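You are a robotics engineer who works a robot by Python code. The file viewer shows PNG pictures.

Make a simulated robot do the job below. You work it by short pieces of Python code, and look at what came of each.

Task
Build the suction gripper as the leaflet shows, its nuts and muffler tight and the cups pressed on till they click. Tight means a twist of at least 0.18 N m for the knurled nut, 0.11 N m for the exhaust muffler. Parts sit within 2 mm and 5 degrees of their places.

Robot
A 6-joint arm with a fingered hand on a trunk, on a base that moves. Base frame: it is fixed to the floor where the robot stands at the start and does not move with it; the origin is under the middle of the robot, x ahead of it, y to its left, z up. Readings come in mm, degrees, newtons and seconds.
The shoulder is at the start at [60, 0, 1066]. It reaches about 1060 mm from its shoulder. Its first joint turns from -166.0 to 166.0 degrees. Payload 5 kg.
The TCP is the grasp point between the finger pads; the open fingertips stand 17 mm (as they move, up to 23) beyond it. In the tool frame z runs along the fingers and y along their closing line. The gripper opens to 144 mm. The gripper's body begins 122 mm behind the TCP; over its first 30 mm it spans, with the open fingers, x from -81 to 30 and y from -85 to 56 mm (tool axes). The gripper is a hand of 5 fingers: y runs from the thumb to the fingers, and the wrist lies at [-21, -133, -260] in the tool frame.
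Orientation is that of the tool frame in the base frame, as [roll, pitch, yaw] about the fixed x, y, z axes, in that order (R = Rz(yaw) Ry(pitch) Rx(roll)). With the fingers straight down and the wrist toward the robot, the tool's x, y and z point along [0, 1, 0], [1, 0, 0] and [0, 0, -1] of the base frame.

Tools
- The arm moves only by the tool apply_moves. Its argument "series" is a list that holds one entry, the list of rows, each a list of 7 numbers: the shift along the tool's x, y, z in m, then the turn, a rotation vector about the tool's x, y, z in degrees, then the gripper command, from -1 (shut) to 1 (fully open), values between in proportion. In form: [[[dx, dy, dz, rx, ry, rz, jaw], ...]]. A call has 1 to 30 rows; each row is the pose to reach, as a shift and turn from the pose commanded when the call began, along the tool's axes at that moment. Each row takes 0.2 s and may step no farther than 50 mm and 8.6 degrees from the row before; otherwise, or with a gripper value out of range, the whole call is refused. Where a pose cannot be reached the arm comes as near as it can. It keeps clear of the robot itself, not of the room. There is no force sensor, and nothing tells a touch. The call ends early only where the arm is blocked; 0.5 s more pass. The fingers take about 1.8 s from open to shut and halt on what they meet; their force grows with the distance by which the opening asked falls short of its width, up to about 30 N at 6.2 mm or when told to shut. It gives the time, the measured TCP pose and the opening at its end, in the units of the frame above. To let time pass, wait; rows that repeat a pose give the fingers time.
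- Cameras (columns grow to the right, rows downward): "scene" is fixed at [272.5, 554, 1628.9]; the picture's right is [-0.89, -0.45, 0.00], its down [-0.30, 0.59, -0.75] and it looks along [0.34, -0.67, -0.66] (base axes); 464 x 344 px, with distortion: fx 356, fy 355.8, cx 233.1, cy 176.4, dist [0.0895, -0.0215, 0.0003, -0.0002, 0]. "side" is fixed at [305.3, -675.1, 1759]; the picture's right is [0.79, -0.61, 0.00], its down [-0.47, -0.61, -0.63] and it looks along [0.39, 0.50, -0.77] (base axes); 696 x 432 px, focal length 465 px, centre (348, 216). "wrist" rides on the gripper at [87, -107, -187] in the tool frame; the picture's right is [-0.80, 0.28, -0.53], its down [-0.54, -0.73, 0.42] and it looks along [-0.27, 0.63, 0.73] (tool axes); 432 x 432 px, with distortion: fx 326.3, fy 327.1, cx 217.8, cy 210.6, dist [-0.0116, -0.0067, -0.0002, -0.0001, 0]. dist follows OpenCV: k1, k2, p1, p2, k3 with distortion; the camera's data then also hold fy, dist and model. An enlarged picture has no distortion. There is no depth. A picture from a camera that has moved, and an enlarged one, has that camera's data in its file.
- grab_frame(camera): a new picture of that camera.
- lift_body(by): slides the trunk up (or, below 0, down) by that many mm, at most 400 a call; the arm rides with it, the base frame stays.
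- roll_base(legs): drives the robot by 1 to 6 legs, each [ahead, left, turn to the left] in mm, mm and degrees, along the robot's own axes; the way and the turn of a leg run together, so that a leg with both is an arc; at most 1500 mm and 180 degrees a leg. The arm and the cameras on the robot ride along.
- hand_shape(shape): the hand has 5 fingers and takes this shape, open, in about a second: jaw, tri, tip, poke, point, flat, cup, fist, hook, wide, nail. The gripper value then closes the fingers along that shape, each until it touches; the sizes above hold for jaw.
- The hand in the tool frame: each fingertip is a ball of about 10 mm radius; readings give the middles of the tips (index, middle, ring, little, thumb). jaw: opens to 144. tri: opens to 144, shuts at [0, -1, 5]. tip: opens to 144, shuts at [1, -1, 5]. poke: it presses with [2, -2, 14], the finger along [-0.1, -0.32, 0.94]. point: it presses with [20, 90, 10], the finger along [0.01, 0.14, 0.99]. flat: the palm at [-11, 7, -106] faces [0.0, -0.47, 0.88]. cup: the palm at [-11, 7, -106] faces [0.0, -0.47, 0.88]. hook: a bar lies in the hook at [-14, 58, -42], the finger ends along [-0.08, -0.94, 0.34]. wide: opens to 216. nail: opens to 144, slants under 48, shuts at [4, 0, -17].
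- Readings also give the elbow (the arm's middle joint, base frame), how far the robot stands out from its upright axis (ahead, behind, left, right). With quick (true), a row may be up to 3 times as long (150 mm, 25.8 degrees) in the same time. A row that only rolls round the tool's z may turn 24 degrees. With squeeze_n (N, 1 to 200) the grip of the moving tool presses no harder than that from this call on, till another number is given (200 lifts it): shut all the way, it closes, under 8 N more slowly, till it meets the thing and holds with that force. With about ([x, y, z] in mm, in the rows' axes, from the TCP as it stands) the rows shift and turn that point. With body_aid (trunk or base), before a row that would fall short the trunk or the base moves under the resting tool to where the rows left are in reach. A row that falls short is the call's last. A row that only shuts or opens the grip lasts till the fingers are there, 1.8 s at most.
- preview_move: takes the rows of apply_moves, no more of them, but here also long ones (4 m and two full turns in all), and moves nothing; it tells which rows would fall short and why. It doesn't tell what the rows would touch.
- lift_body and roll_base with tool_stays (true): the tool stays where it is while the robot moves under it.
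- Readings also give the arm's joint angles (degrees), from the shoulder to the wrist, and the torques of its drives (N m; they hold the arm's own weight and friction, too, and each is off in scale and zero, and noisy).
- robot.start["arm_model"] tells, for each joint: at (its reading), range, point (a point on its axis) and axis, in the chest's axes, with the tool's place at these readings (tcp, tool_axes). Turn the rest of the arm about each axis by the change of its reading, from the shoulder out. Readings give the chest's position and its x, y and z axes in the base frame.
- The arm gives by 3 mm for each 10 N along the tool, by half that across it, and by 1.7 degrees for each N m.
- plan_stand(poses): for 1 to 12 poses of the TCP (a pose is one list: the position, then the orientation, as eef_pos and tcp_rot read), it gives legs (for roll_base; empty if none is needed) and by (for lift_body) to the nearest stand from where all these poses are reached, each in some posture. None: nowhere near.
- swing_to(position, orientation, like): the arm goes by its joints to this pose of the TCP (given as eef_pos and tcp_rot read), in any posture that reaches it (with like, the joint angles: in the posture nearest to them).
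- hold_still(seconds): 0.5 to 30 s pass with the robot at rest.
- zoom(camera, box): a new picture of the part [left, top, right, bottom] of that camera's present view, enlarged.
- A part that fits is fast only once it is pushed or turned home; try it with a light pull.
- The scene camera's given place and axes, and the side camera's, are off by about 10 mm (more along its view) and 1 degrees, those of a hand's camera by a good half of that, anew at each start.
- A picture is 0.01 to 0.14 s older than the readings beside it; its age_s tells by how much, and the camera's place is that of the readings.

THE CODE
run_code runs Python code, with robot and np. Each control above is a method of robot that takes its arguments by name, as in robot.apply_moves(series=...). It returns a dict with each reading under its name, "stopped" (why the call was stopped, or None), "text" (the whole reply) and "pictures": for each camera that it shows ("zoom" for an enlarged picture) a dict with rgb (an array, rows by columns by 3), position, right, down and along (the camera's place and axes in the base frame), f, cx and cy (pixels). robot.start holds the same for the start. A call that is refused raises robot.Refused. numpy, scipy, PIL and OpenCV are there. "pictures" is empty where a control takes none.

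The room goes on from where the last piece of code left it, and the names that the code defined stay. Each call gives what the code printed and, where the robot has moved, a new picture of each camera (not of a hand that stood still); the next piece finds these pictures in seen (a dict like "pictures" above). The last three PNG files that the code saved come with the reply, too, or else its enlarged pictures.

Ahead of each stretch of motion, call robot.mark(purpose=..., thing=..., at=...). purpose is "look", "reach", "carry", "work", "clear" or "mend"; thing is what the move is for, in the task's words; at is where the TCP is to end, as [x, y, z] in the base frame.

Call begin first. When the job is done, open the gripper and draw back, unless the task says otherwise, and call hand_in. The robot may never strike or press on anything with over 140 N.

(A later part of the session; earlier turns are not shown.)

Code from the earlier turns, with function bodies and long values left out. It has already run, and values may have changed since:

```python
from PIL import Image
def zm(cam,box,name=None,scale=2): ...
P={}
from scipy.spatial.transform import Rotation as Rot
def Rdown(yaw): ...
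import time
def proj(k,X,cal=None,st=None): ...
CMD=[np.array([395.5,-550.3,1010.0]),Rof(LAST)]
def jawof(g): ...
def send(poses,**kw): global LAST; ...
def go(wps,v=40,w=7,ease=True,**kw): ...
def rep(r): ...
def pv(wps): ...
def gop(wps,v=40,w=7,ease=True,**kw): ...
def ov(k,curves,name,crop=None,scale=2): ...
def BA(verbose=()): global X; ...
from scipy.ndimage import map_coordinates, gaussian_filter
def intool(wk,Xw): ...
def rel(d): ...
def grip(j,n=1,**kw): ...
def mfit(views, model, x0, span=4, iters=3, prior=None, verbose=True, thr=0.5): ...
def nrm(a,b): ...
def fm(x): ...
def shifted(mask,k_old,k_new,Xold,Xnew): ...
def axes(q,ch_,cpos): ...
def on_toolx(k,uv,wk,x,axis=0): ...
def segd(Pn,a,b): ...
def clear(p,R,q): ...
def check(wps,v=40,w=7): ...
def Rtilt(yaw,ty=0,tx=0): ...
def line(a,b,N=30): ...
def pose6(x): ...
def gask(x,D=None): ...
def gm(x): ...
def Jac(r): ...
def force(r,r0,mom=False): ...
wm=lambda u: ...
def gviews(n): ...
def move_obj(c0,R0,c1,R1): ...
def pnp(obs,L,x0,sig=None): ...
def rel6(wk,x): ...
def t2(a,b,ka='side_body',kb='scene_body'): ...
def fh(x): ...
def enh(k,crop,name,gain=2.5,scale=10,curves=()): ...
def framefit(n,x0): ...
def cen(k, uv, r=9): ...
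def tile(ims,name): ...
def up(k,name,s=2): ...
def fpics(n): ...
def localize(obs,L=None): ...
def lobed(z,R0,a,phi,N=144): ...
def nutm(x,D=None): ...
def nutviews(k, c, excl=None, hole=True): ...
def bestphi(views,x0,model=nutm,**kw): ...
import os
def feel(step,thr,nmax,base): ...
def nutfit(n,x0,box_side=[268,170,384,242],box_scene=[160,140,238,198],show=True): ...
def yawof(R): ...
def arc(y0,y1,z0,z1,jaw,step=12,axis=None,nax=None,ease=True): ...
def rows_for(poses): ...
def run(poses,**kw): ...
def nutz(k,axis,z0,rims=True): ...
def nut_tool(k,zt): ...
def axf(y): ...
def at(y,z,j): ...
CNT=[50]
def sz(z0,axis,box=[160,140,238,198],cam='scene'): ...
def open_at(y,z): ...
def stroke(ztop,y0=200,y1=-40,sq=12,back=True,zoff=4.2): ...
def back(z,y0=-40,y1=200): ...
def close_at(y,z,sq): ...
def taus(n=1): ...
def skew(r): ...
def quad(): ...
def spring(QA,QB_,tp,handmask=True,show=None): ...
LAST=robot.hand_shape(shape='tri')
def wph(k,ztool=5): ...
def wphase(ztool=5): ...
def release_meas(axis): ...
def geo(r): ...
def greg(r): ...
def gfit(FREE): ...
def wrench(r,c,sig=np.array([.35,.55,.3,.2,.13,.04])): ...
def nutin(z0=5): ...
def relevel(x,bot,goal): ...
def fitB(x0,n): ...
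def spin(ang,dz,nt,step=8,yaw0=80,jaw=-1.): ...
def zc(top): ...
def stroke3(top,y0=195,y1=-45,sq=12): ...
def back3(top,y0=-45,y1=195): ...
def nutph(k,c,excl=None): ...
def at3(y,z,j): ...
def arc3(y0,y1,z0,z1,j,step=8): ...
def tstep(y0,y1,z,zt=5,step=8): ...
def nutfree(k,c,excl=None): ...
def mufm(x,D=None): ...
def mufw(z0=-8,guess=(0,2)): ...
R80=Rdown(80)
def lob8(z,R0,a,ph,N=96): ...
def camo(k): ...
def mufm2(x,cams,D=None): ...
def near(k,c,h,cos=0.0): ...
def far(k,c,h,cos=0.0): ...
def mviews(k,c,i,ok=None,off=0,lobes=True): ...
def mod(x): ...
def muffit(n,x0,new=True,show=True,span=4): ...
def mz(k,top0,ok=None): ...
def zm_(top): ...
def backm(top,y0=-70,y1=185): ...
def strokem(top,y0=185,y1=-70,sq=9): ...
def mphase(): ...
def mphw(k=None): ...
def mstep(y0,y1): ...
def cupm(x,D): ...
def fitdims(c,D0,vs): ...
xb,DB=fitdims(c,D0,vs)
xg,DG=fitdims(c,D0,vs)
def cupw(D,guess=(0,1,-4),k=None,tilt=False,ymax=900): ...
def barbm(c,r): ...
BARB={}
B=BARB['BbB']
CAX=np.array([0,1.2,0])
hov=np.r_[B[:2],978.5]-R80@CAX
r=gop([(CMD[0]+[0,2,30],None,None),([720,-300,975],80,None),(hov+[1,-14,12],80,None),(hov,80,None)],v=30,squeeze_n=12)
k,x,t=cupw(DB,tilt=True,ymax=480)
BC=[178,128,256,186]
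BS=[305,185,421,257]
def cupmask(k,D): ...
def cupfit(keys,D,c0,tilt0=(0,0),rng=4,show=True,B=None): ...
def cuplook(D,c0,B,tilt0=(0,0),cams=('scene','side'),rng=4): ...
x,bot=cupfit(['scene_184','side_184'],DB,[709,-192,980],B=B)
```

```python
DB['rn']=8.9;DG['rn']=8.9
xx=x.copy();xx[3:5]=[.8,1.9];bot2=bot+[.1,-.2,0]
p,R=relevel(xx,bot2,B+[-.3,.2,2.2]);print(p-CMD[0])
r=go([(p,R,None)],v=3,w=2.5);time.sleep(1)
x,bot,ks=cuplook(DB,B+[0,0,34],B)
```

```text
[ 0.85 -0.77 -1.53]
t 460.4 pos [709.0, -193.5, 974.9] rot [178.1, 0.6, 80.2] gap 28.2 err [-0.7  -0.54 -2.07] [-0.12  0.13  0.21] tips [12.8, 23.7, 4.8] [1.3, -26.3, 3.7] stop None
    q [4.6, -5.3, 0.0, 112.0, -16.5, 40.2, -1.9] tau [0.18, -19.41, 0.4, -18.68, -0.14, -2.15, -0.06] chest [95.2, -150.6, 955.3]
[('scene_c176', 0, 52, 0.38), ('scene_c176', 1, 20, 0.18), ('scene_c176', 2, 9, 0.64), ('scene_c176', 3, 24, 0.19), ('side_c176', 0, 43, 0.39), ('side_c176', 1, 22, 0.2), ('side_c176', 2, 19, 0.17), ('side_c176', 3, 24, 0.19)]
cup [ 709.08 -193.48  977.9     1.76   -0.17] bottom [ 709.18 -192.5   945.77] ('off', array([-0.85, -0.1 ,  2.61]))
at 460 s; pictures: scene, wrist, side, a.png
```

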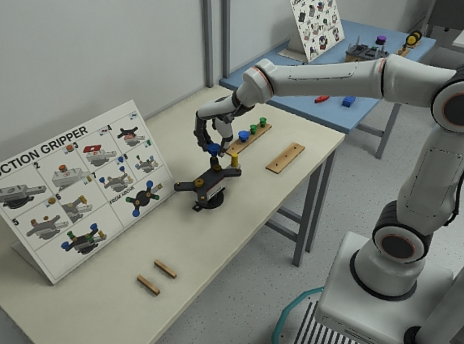

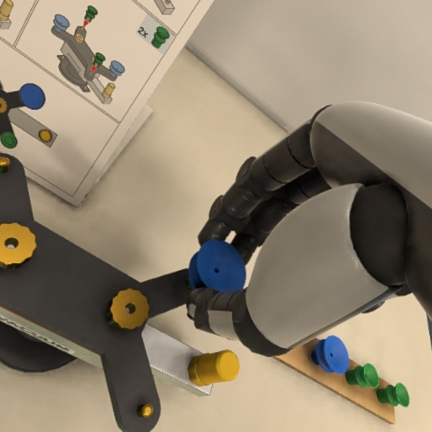

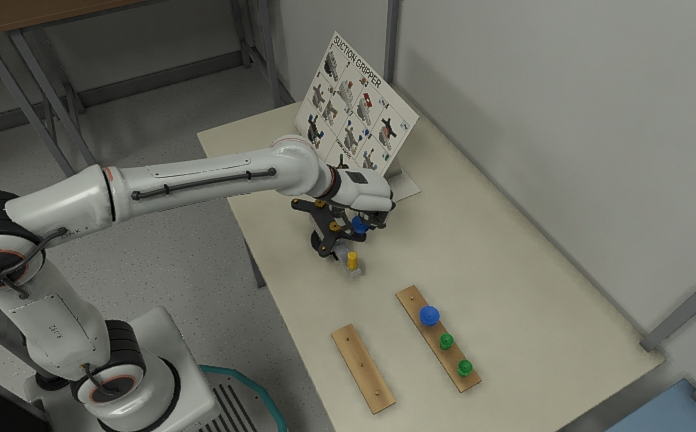

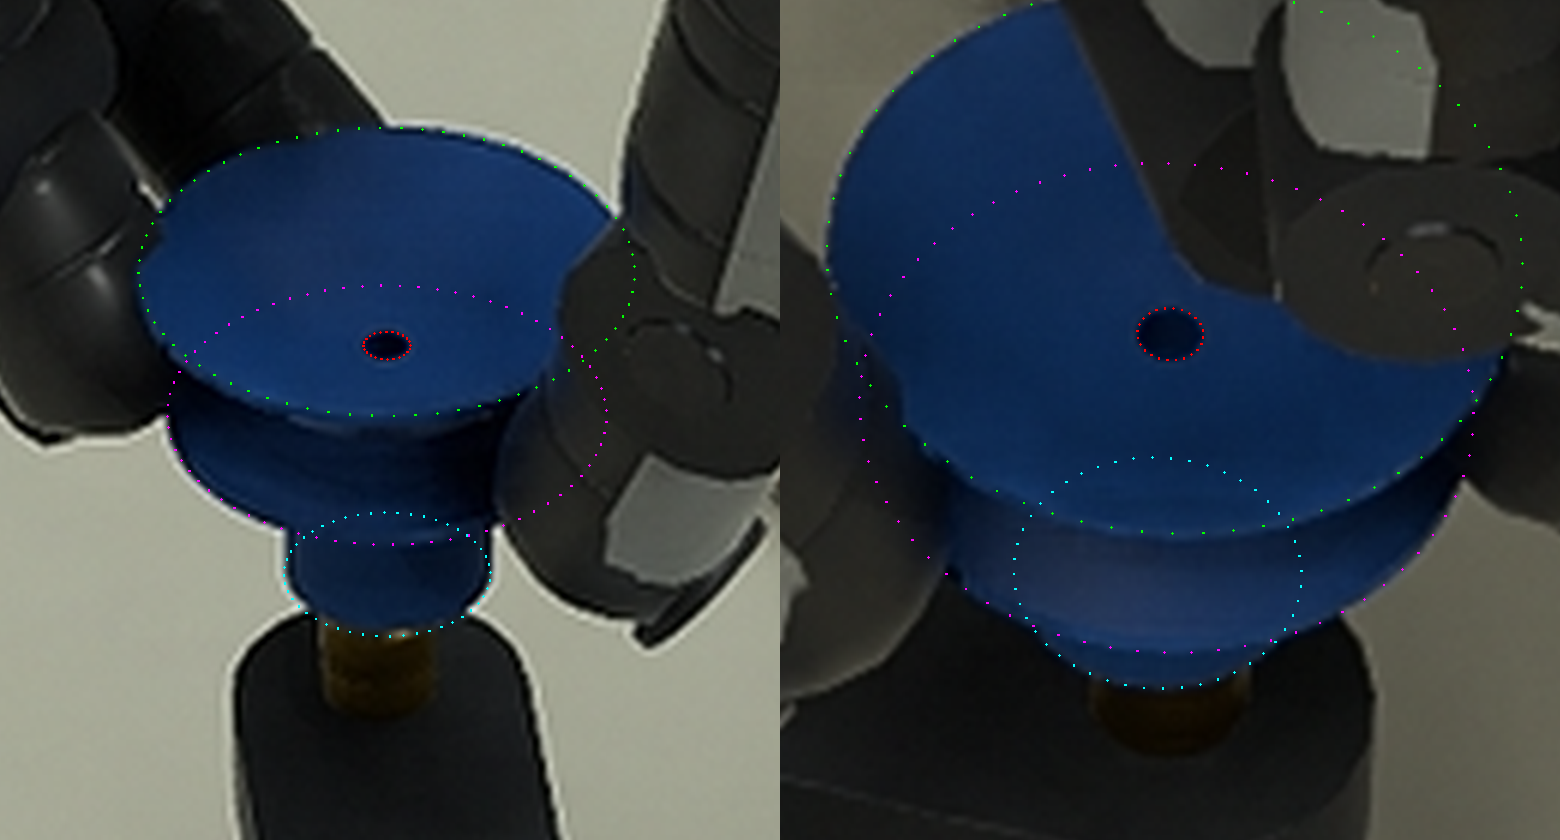

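```python
r=send([(CMD[0]+[.7,0.1,-1.5],CMD[1],-1.),(CMD[0]+[.7,.1,-3.5],CMD[1],-1.)]);print(CMD[0],r['eef_pos'],wrench(r,B)[0])
for i in range(6):
    r=send([(CMD[0]+[0,0,-2],CMD[1],-1.)]);w=wrench(r,B)[0];print(CMD[0],r['eef_pos'],w)
    if w[2]>3: break
time.sleep(.5);x,bot,ks=cuplook(DB,[*B[:2],r['eef_pos'][2]+3],B)
```

```text
[ 710.4  -192.86  973.47] [709.1, -193.5, 971.5] [ 0.07 -0.04 -0.21  0.04]
[ 710.4  -192.86  971.47] [710.0, -193.6, 970.4] [ 0.19  0.45  1.2  -0.03]
[ 710.4  -192.86  969.47] [709.4, -193.3, 968.6] [ 0.12  0.3   3.32 -0.01]
[('scene_c177', 0, 52, 0.39), ('scene_c177', 1, 20, 0.18), ('scene_c177', 2, 22, 0.59), ('scene_c177', 3, 24, 0.2), ('side_c177', 0, 42, 0.51), ('side_c177', 1, 24, 0.22), ('side_c177', 2, 16, 0.22), ('side_c177', 3, 24, 0.3)]
cup [ 710.13 -193.93  972.52    2.24   -0.44] bottom [ 710.38 -192.67  940.4 ] ('off', array([ 0.35, -0.27, -2.76]))
at 462 s; pictures: scene, wrist, side, a.png
```

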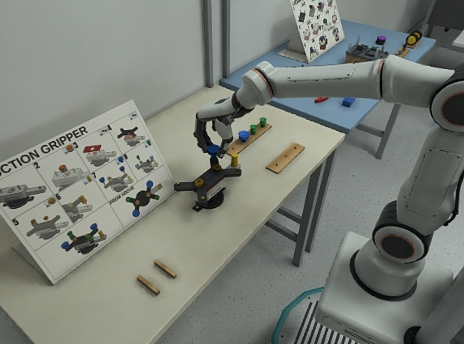

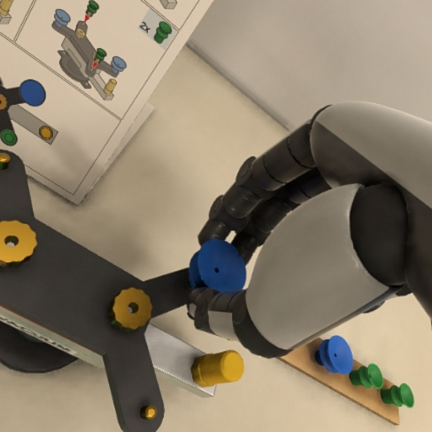

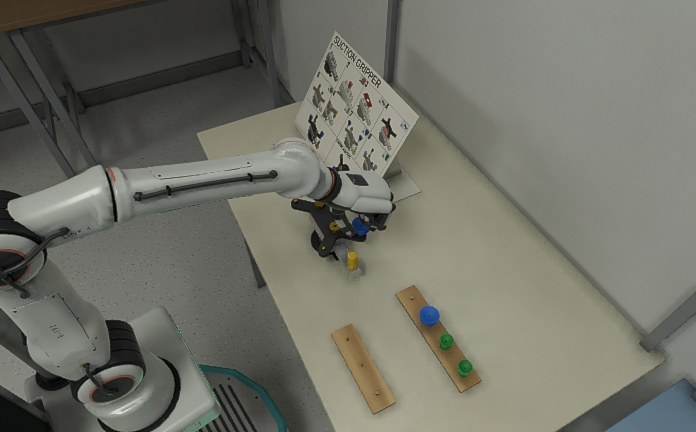

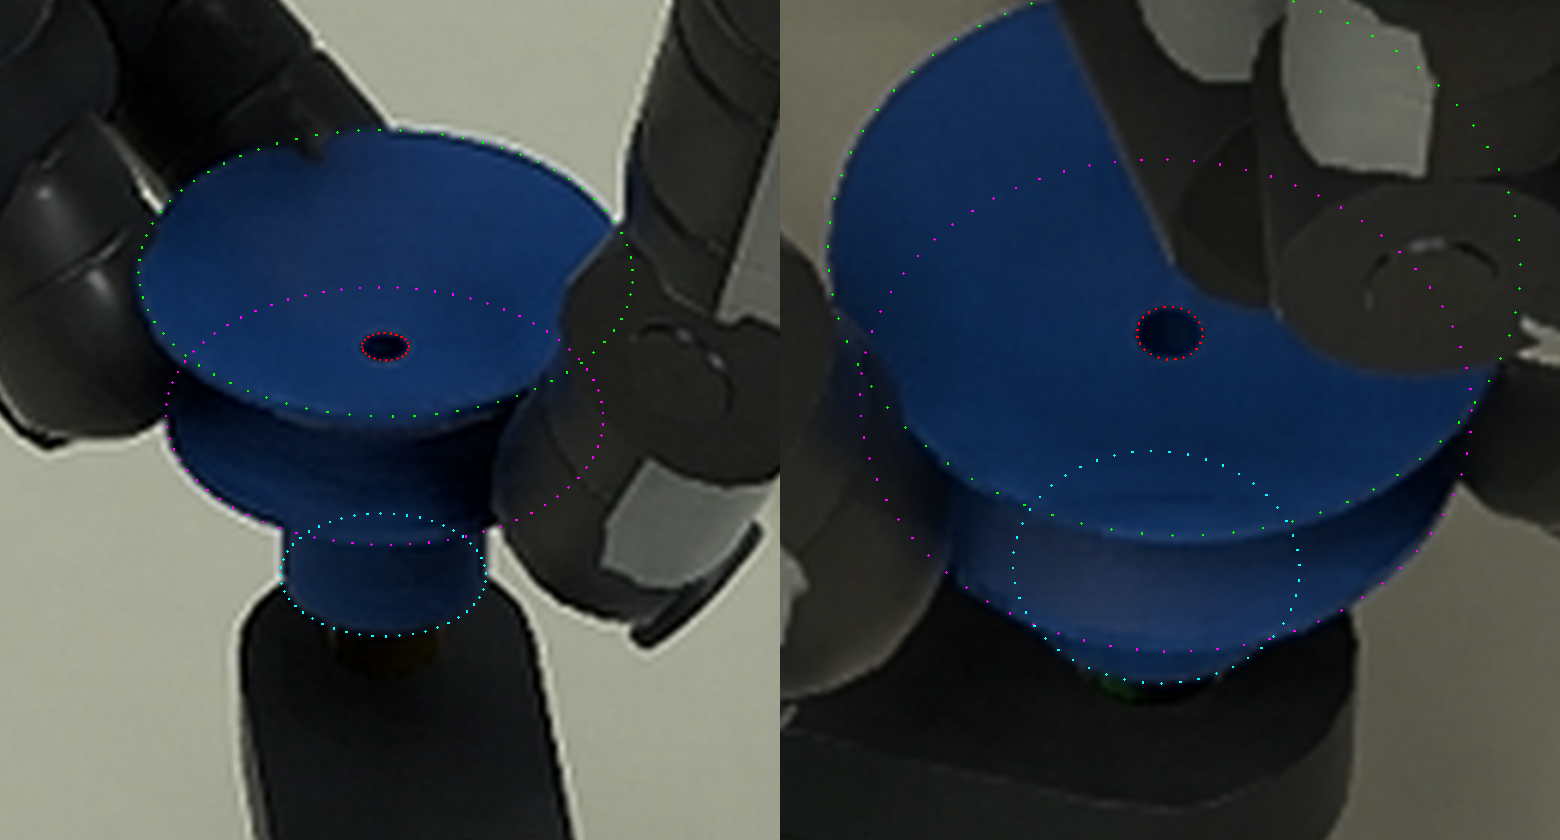

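```python
robot.mark(purpose="work",thing="first blue cup",at=[709,-192,960])
def quickz(D,x,B,cams=('scene','side')):
    CNT[0]+=1;ks=[]
    for cam in cams: k='%s_c%d'%(cam,CNT[0]);P[k]=zm(cam,BC if cam=='scene' else BS);ks.append(k)
    return ks
for i in range(4):
    r=send([(CMD[0]+[0,0,-2.5],CMD[1],-1.)],squeeze_n=15);w=wrench(r,B)[0];print(CMD[0].round(1),r['eef_pos'],w,np.array(r['fingertips'])[[0,1,4]].tolist())
    if w[2]>20: break
time.sleep(.3);x,bot,ks=cuplook(DB,[*B[:2],r['eef_pos'][2]+4],B)
```

```text
[ 710.4 -192.9  967. ] [709.8, -193.1, 967.4] [-1.32  1.59  4.62 -0.03] [[12.4, 22.4, 6.0], [-13.4, 22.3, 5.5], [-0.5, -26.5, 3.6]]
[ 710.4 -192.9  964.5] [710.6, -193.6, 965.8] [-1.72  2.54  8.71  0.05] [[12.4, 22.4, 6.0], [-13.4, 22.3, 5.5], [-0.5, -26.5, 3.6]]
[ 710.4 -192.9  962. ] [709.9, -193.3, 966.7] [-2.48  2.66 11.45  0.01] [[12.4, 22.4, 6.0], [-13.4, 22.3, 5.5], [-0.5, -26.5, 3.6]]
[ 710.4 -192.9  959.5] [709.7, -192.6, 965.7] [-2.6   2.27 13.7  -0.11] [[12.4, 22.4, 6.0], [-13.4, 22.3, 5.5], [-0.5, -26.5, 3.6]]
[('scene_c178', 0, 56, 0.37), ('scene_c178', 1, 21, 0.21), ('scene_c178', 2, 23, 0.56), ('scene_c178', 3, 24, 0.2), ('side_c178', 0, 42, 0.22), ('side_c178', 1, 23, 0.21), ('side_c178', 2, 16, 0.17), ('side_c178', 3, 24, 0.19)]
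cup [ 710.2  -194.    968.8     2.31   -0.36] bottom [ 710.4  -192.71  936.69] ('off', array([ 0.37, -0.31, -6.48]))
at 464 s; pictures: scene, wrist, side, a.png
```

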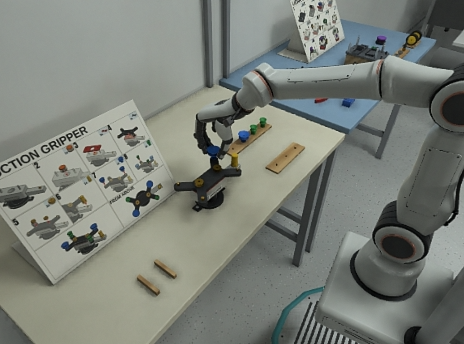

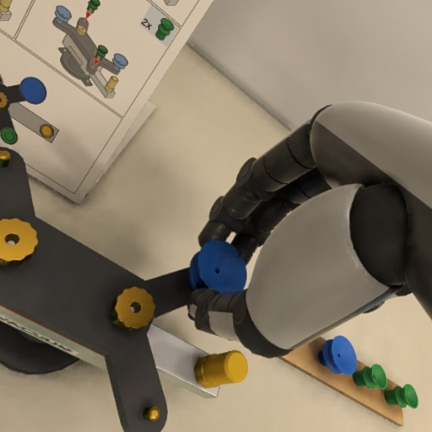

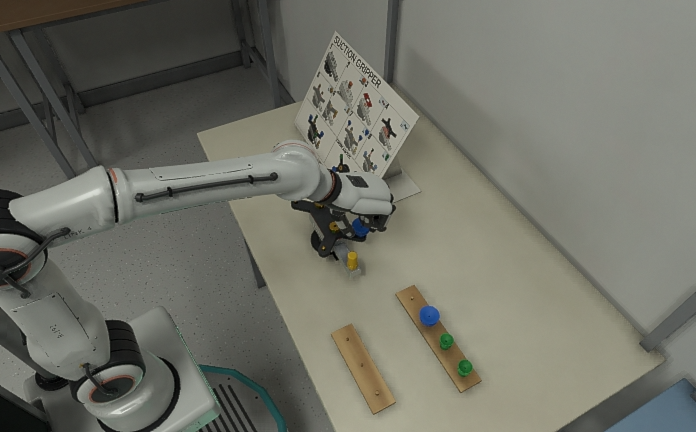

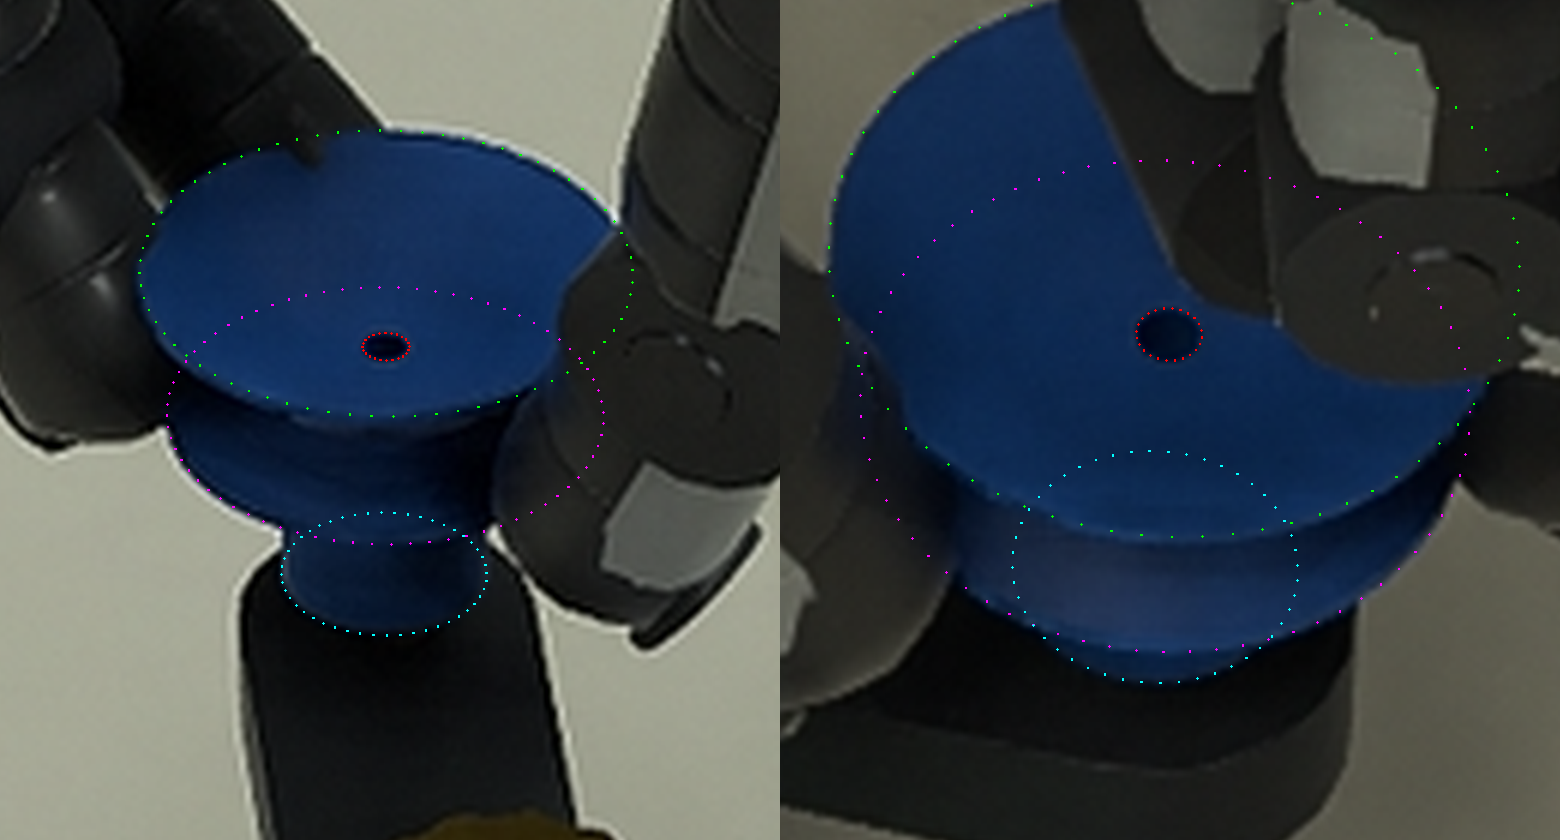

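```python
import time
robot.mark(purpose='work',thing='blue suction cup',at=[710.4,-192.9,961])
for i in range(3):
    r=send([(CMD[0]+[0,0,-2.5],CMD[1],-1.)])
    w=wrench(r,B)[0];print(r['time'],CMD[0].round(1),r['eef_pos'],r['tcp_rot'],r['finger_gap'],w)
    if w[2]>32 or r['stopped']:break
time.sleep(.5)
x,bot,ks=cuplook(DB,[710.3,-193.5,967],B)
```

```text
464.6 [ 710.4 -192.9  957. ] [709.2, -193.3, 961.4] [177.8, 0.4, 80.2] 28.8 [-2.26  2.82 11.49  0.06]
465.0 [ 710.4 -192.9  954.5] [709.2, -192.9, 961.0] [177.7, 0.5, 80.2] 28.9 [-2.72  1.67 15.76 -0.04]
465.4 [ 710.4 -192.9  952. ] [711.0, -191.4, 961.9] [177.6, 0.5, 80.2] 29.1 [-4.54  3.15 20.11  0.04]
[('scene_c179', 0, 53, 0.59), ('scene_c179', 1, 22, 0.19), ('scene_c179', 2, 22, 0.6), ('scene_c179', 3, 24, 0.21), ('side_c179', 0, 41, 0.21), ('side_c179', 1, 23, 0.2), ('side_c179', 2, 17, 0.2), ('side_c179', 3, 24, 0.2)]
cup [ 710.2  -193.03  964.57    0.74   -0.52] bottom [ 710.49 -192.61  932.44] ('off', array([  0.46,  -0.22, -10.73]))
at 465 s; pictures: scene, wrist, side, a.png
```

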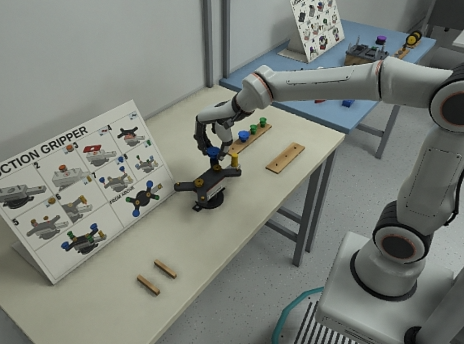

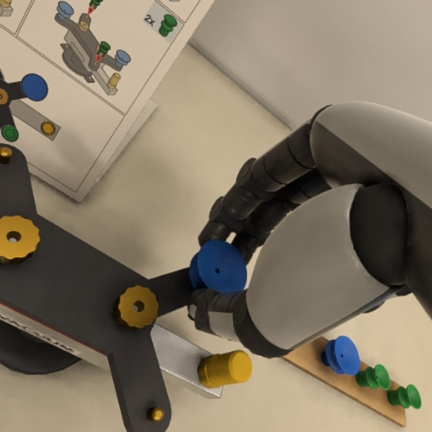

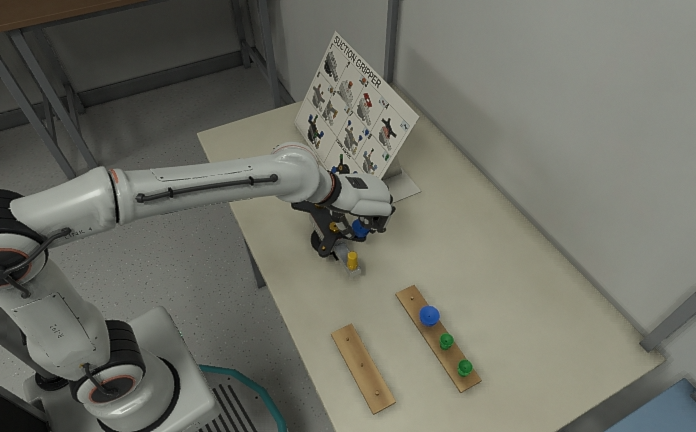

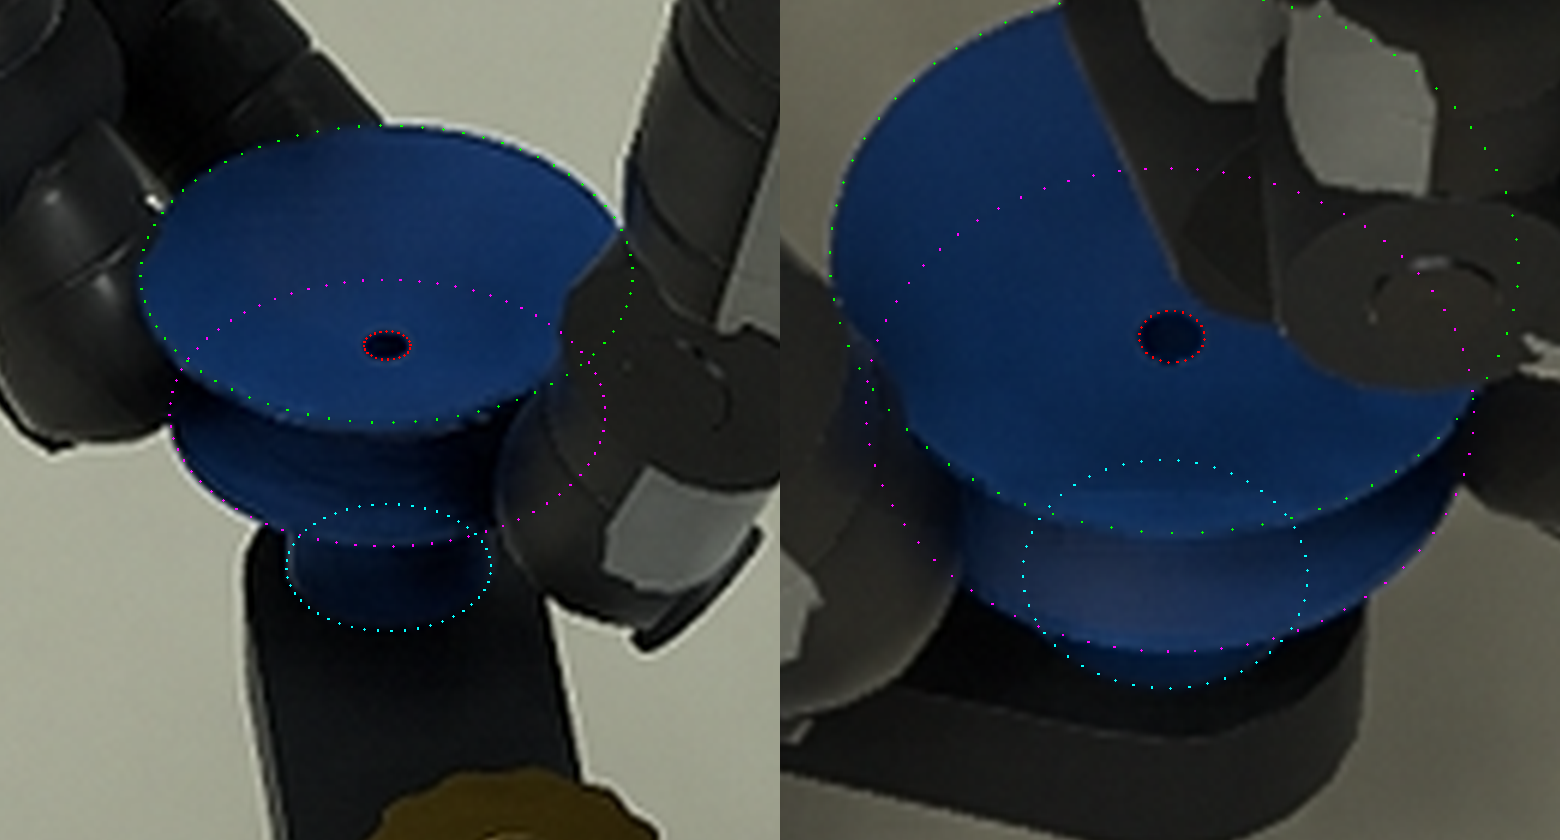

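```python
robot.mark(purpose='work',thing='blue suction cup (light pull)',at=[710.4,-192.7,964])
p=CMD[0].copy()
r=send([(np.array([710.5,-192.7,z]),CMD[1],-1.) for z in (957,962,966,968)])
time.sleep(.5)
print(r['time'],CMD[0].round(1),r['eef_pos'],r['tcp_rot'],r['finger_gap'],wrench(r,B)[0])
x,bot,ks=cuplook(DB,[710.3,-193,965],B)
```

```text
466.4 [ 710.5 -192.7  968. ] [709.3, -193.2, 963.3] [178.3, 0.5, 80.1] 27.4 [-0.54 -0.04 -9.22  0.02]
[('scene_c180', 0, 44, 0.39), ('scene_c180', 1, 22, 0.18), ('scene_c180', 2, 22, 0.59), ('scene_c180', 3, 24, 0.21), ('side_c180', 0, 39, 0.24), ('side_c180', 1, 24, 0.17), ('side_c180', 2, 19, 0.21), ('side_c180', 3, 24, 0.22)]
cup [ 710.24 -192.93  964.63    0.6    -0.37] bottom [ 710.45 -192.59  932.49] ('off', array([  0.42,  -0.2 , -10.68]))
at 466 s; pictures: scene, wrist, side, a.png
```

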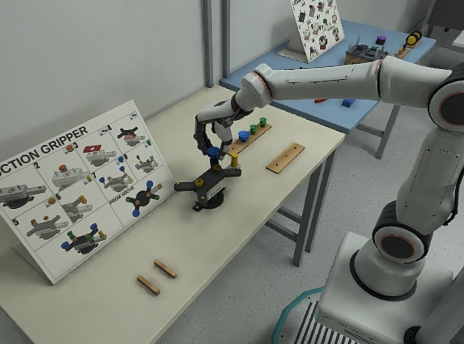

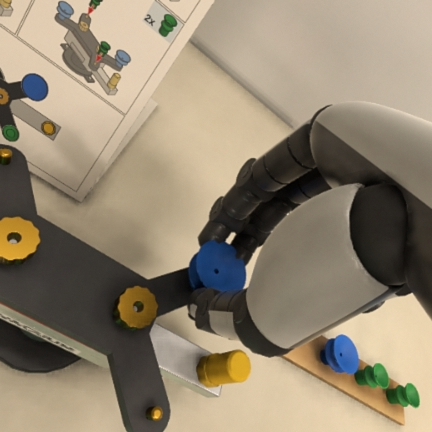

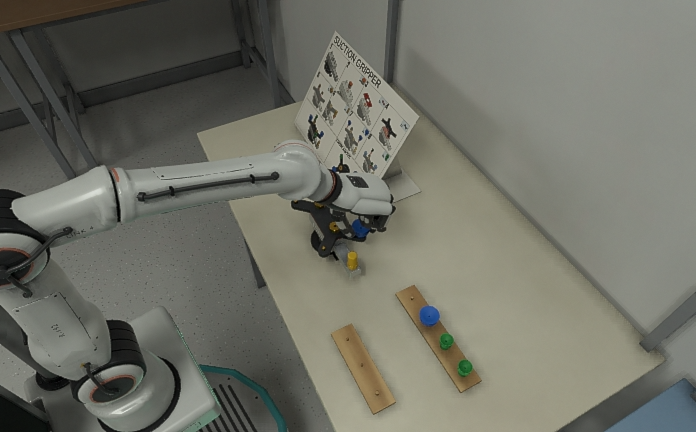

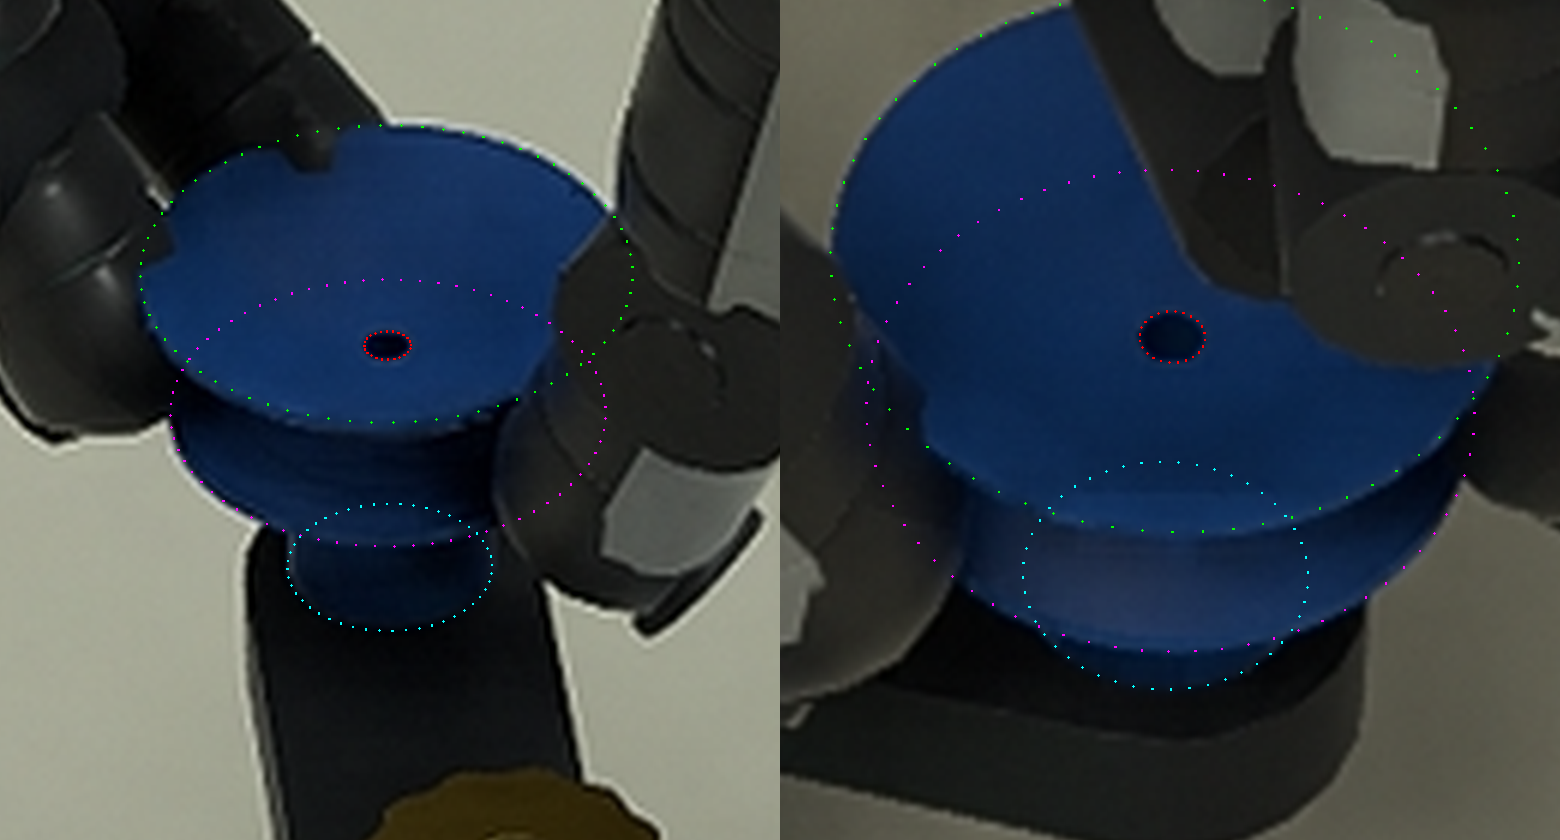

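```python
CUP={'BbB':x.copy()}
robot.mark(purpose='clear',thing='blue suction cup',at=[710.4,-192.7,995])
j=jawof(58)
send([(np.array([710.5,-192.7,964.5]),CMD[1],-1.)])
r=send([(CMD[0],CMD[1],j)]);print(r['finger_gap'],r['eef_pos'])
c=X['b2'];tg=np.r_[(c-R80@[0,1.2,0])[:2],886.5];print(tg)
robot.mark(purpose='reach',thing='second blue suction cup',at=list(map(float,tg)))
r=gop([(np.array([710.5,-192.7,992]),R80,j),(np.array([712,-260,992]),R80,j),(np.r_[tg[:2]+[0,10],935],R80,j),(np.r_[tg[:2],915],R80,j)],v=32)
time.sleep(.8)
k,x,t=cupw(DB,guess=(0,1,26));print(x,t)
ov(k,cupm(x,DB),'a.png')
```

```text
57.8 [709.2, -193.3, 963.8]
[ 715.11 -417.44  886.5 ]
t 471.9 pos [716.4, -418.7, 914.7] rot [-180.0, 0.3, 80.2] gap 57.8 err [ 1.29 -1.26 -0.3 ] [-0.3   0.05  0.2 ] tips [12.2, 39.3, 5.5] [-0.1, -40.8, 3.8] stop None
    q [31.3, 10.8, 0.0, 101.6, 12.6, 40.1, -47.5] tau [-0.83, -27.11, 0.38, -18.2, 0.86, -1.38, 0.02] chest [97.2, -152.5, 955.2]
[ 717.11 -418.07  888.78   -0.01   -0.01] [ 0.7   0.38 25.97]
at 472 s; pictures: scene, wrist, side, a.png
```

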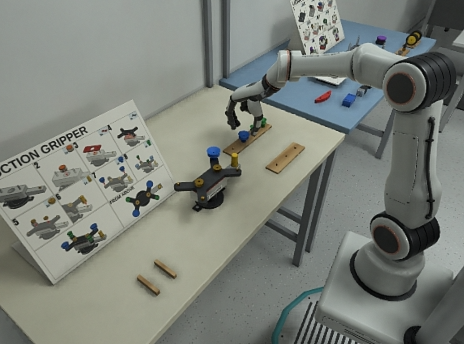

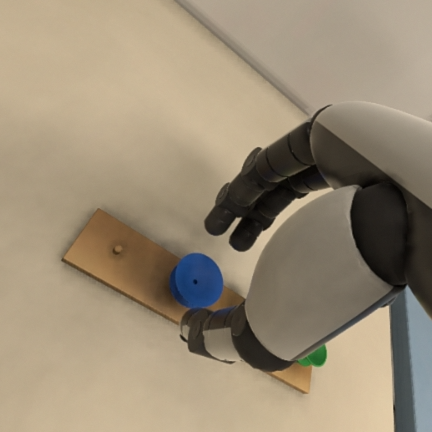

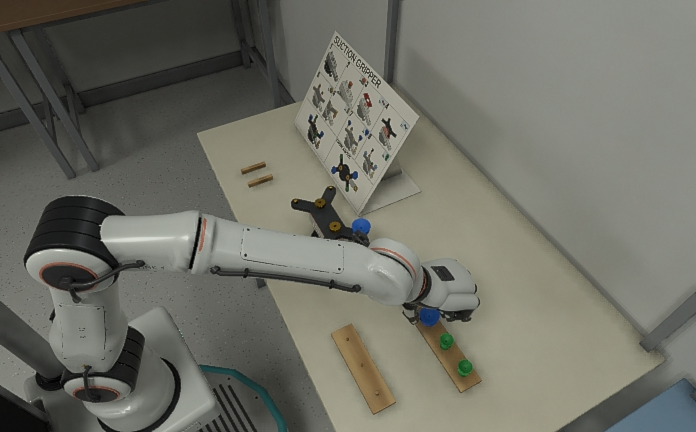

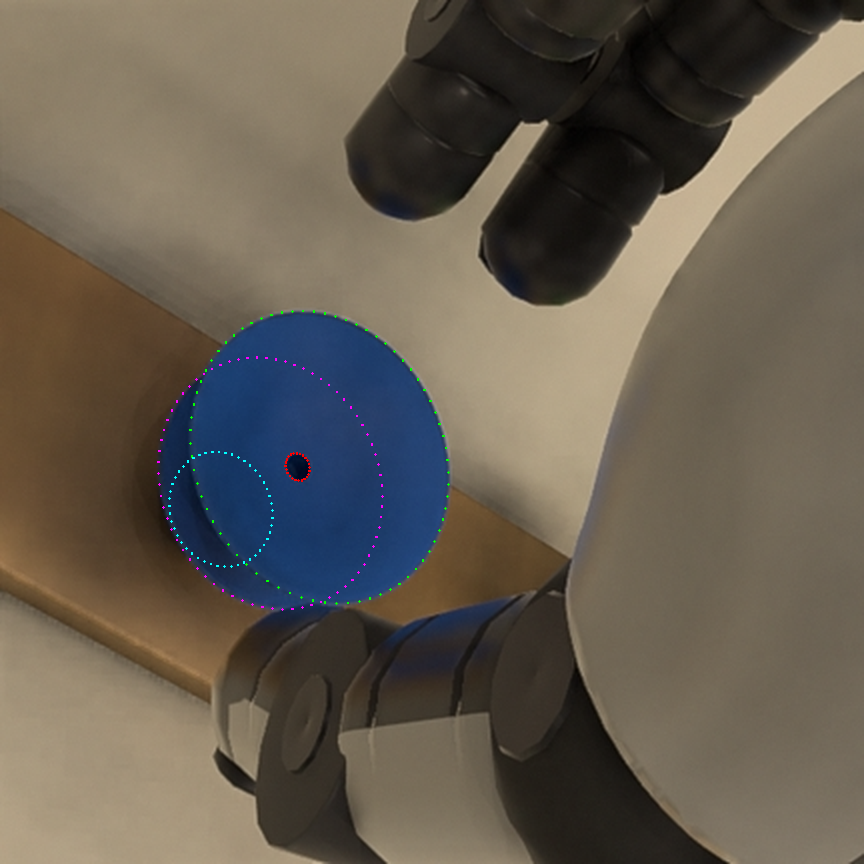

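```python
p=rel([.6,-.6,0]);p[2]=886
r=go([(p,R80,j)],v=14)
time.sleep(.8)
k,x,t=cupw(DB);print(x,t)
ov(k,cupm(x,DB),'a.png')
```

```text
t 473.5 pos [715.0, -415.8, 884.7] rot [179.9, 0.3, 80.2] gap 57.8 err [ 0.37  0.94 -1.3 ] [-0.31 -0.05  0.2 ] tips [12.2, 39.3, 5.5] [-0.1, -40.8, 3.8] stop None
    q [31.2, 12.1, 0.0, 104.3, 16.4, 35.7, -49.3] tau [-0.35, -27.18, 0.59, -17.57, 0.98, -1.26, -0.07] chest [97.2, -152.5, 955.2]
[ 716.43 -417.91  886.95   -0.72   -0.01] [-0.99  1.77 -3.59]
at 474 s; pictures: scene, wrist, side, a.png
```

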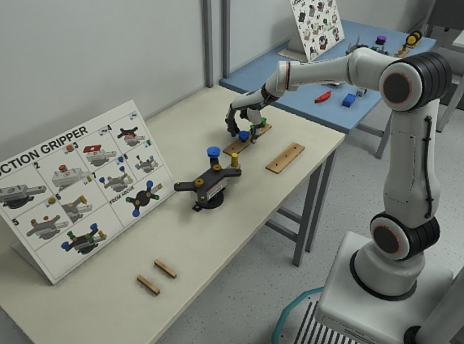

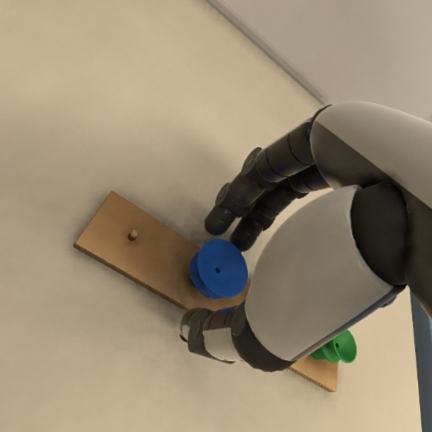

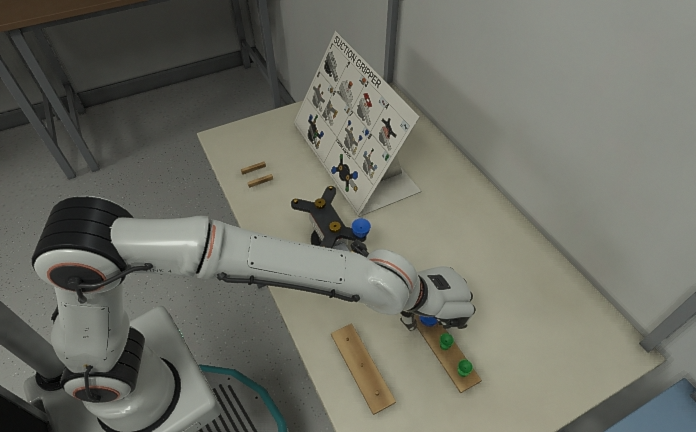

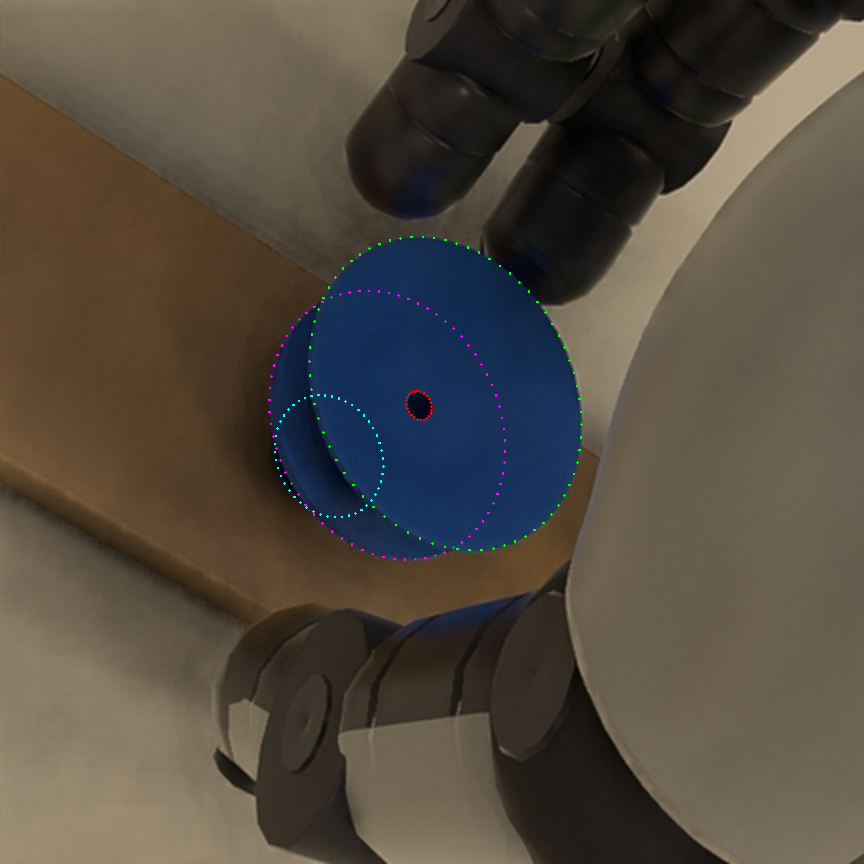

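```python
r=send([(rel([-.5,.3,0]),R80,-1.)]*2,squeeze_n=7);rep(r)
time.sleep(.5)
k,x,t=cupw(DB,tilt=True);print(x,t,wrench(r,x[:3])[0])
ov(k,cupm(x,DB),'a.png')
```

```text
t 476.3 pos [715.9, -417.4, 884.1] rot [179.9, 0.2, 80.2] gap 29.5 err [ 1.07 -0.11 -1.9 ] [-0.21 -0.06  0.2 ] tips [12.2, 23.0, 5.9] [0.9, -26.9, 4.0] stop None
    q [31.4, 12.3, 0.0, 104.3, 16.7, 35.7, -49.6] tau [0.21, -25.59, 0.24, -17.31, 0.69, -1.24, -0.15] chest [97.1, -152.4, 955.3]
[ 715.12 -419.15  889.64   -0.45    0.6 ] [-0.82  0.76 -4.56] [ 0.47  0.59  1.66 -0.06]
at 476 s; pictures: scene, wrist, side, a.png
```

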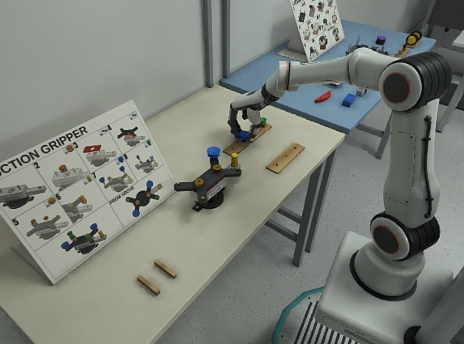

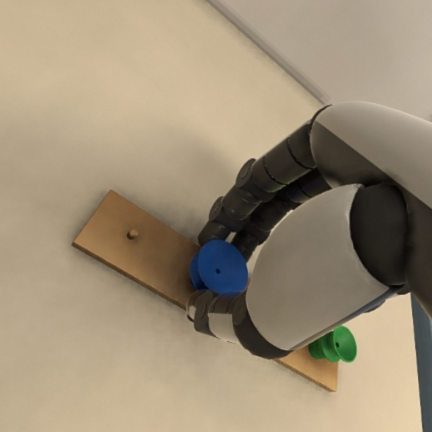

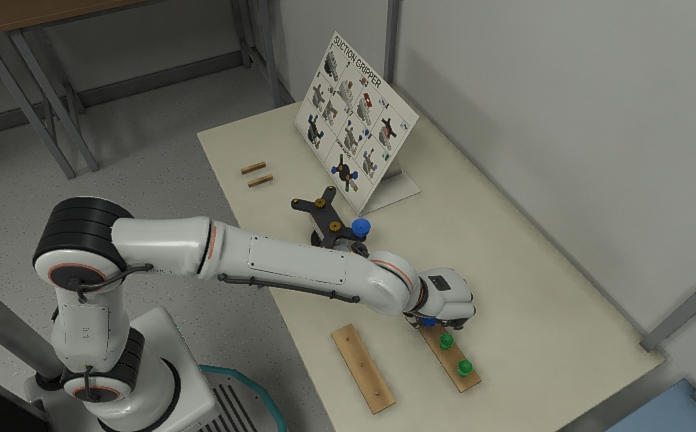

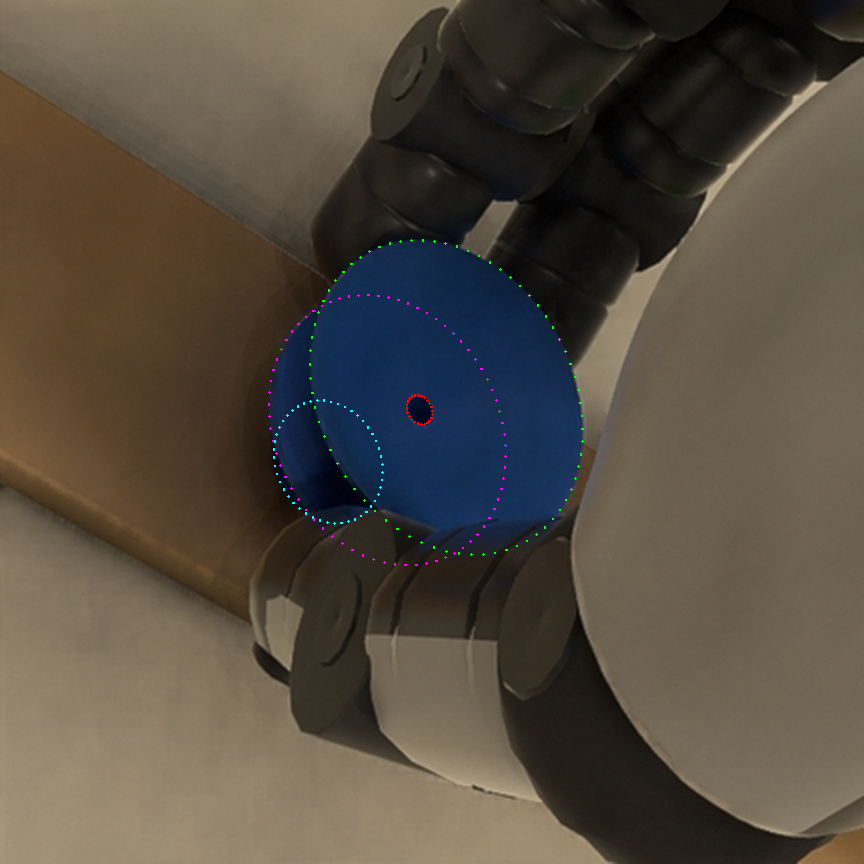

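```python
print(LAST['fingertips'])
B=BARB['BbA'];R100=Rdown(100)
tg=np.r_[(B-R100@[-.8,.8,0])[:2],979.];print(tg)
p0=CMD[0].copy()
wps=[(p0+[0,0,18],R80,-1.),(np.array([708,-380,960.]),82,-1.),(np.array([688,-270,1002.]),88,-1.),(np.array([655,-70,1000.]),98,-1.),(np.r_[tg[:2],990],100,-1.),(tg,100,-1.)]
check(wps)
robot.mark(purpose='carry',thing='second blue suction cup',at=list(map(float,tg)))
r=send([(p0+[0,0,z],R80,-1.) for z in (3,8,15)],squeeze_n=12);print(wrench(r,CMD[0])[0])
r=gop(wps[1:],v=32)
time.sleep(.8)
BC=[160,140,238,198];BS=[268,170,384,242]
print(proj('scene_c180',B),proj('side_c180',B))
k,xw,t=cupw(DB,guess=(-.8,.8,-4),tilt=True);print(xw,t)
P['s1']=zm('scene',BC,'a.png');P['s2']=zm('side',BS,'b.png')
```

```text
[[12.2, 23.0, 5.9], [-13.0, 23.4, 5.0], [-36.7, -6.7, -92.6], [-51.5, -6.7, -99.6], [0.9, -26.9, 4.0]]
[645.89 -22.37 979.  ]
min {'wrist': 361, 'fore': 373, 'palm': 180, 'cam': 304, 'fing': 117, 'wall': 310} end {'wrist': 367, 'fore': 376, 'palm': 187, 'cam': 342, 'fing': 133, 'wall': 435} [-14. -12. 117. -15.  44.  -6.] 0.0
[-0.61 -0.27  1.19  0.01]
t 481.7 pos [646.8, -23.5, 975.8] rot [-179.7, 0.1, 99.9] gap 27.5 err [ 0.91 -1.13 -3.2 ] [-0.15  0.28 -0.1 ] tips [11.9, 23.3, 6.1] [-0.4, -26.1, 4.4] stop None
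    q [-13.6, -11.5, 0.0, 117.2, -14.7, 43.7, -6.1] tau [-0.07, -16.54, 0.27, -18.95, -0.09, -2.0, -0.09] chest [96.1, -151.5, 955.9]
[145.43 412.13] [-55.51  86.57]
[648.66 -25.08 979.27  -0.95   1.66] [-1.27  1.64 -3.28]
at 482 s; pictures: scene, wrist, side, a.png, b.png
```

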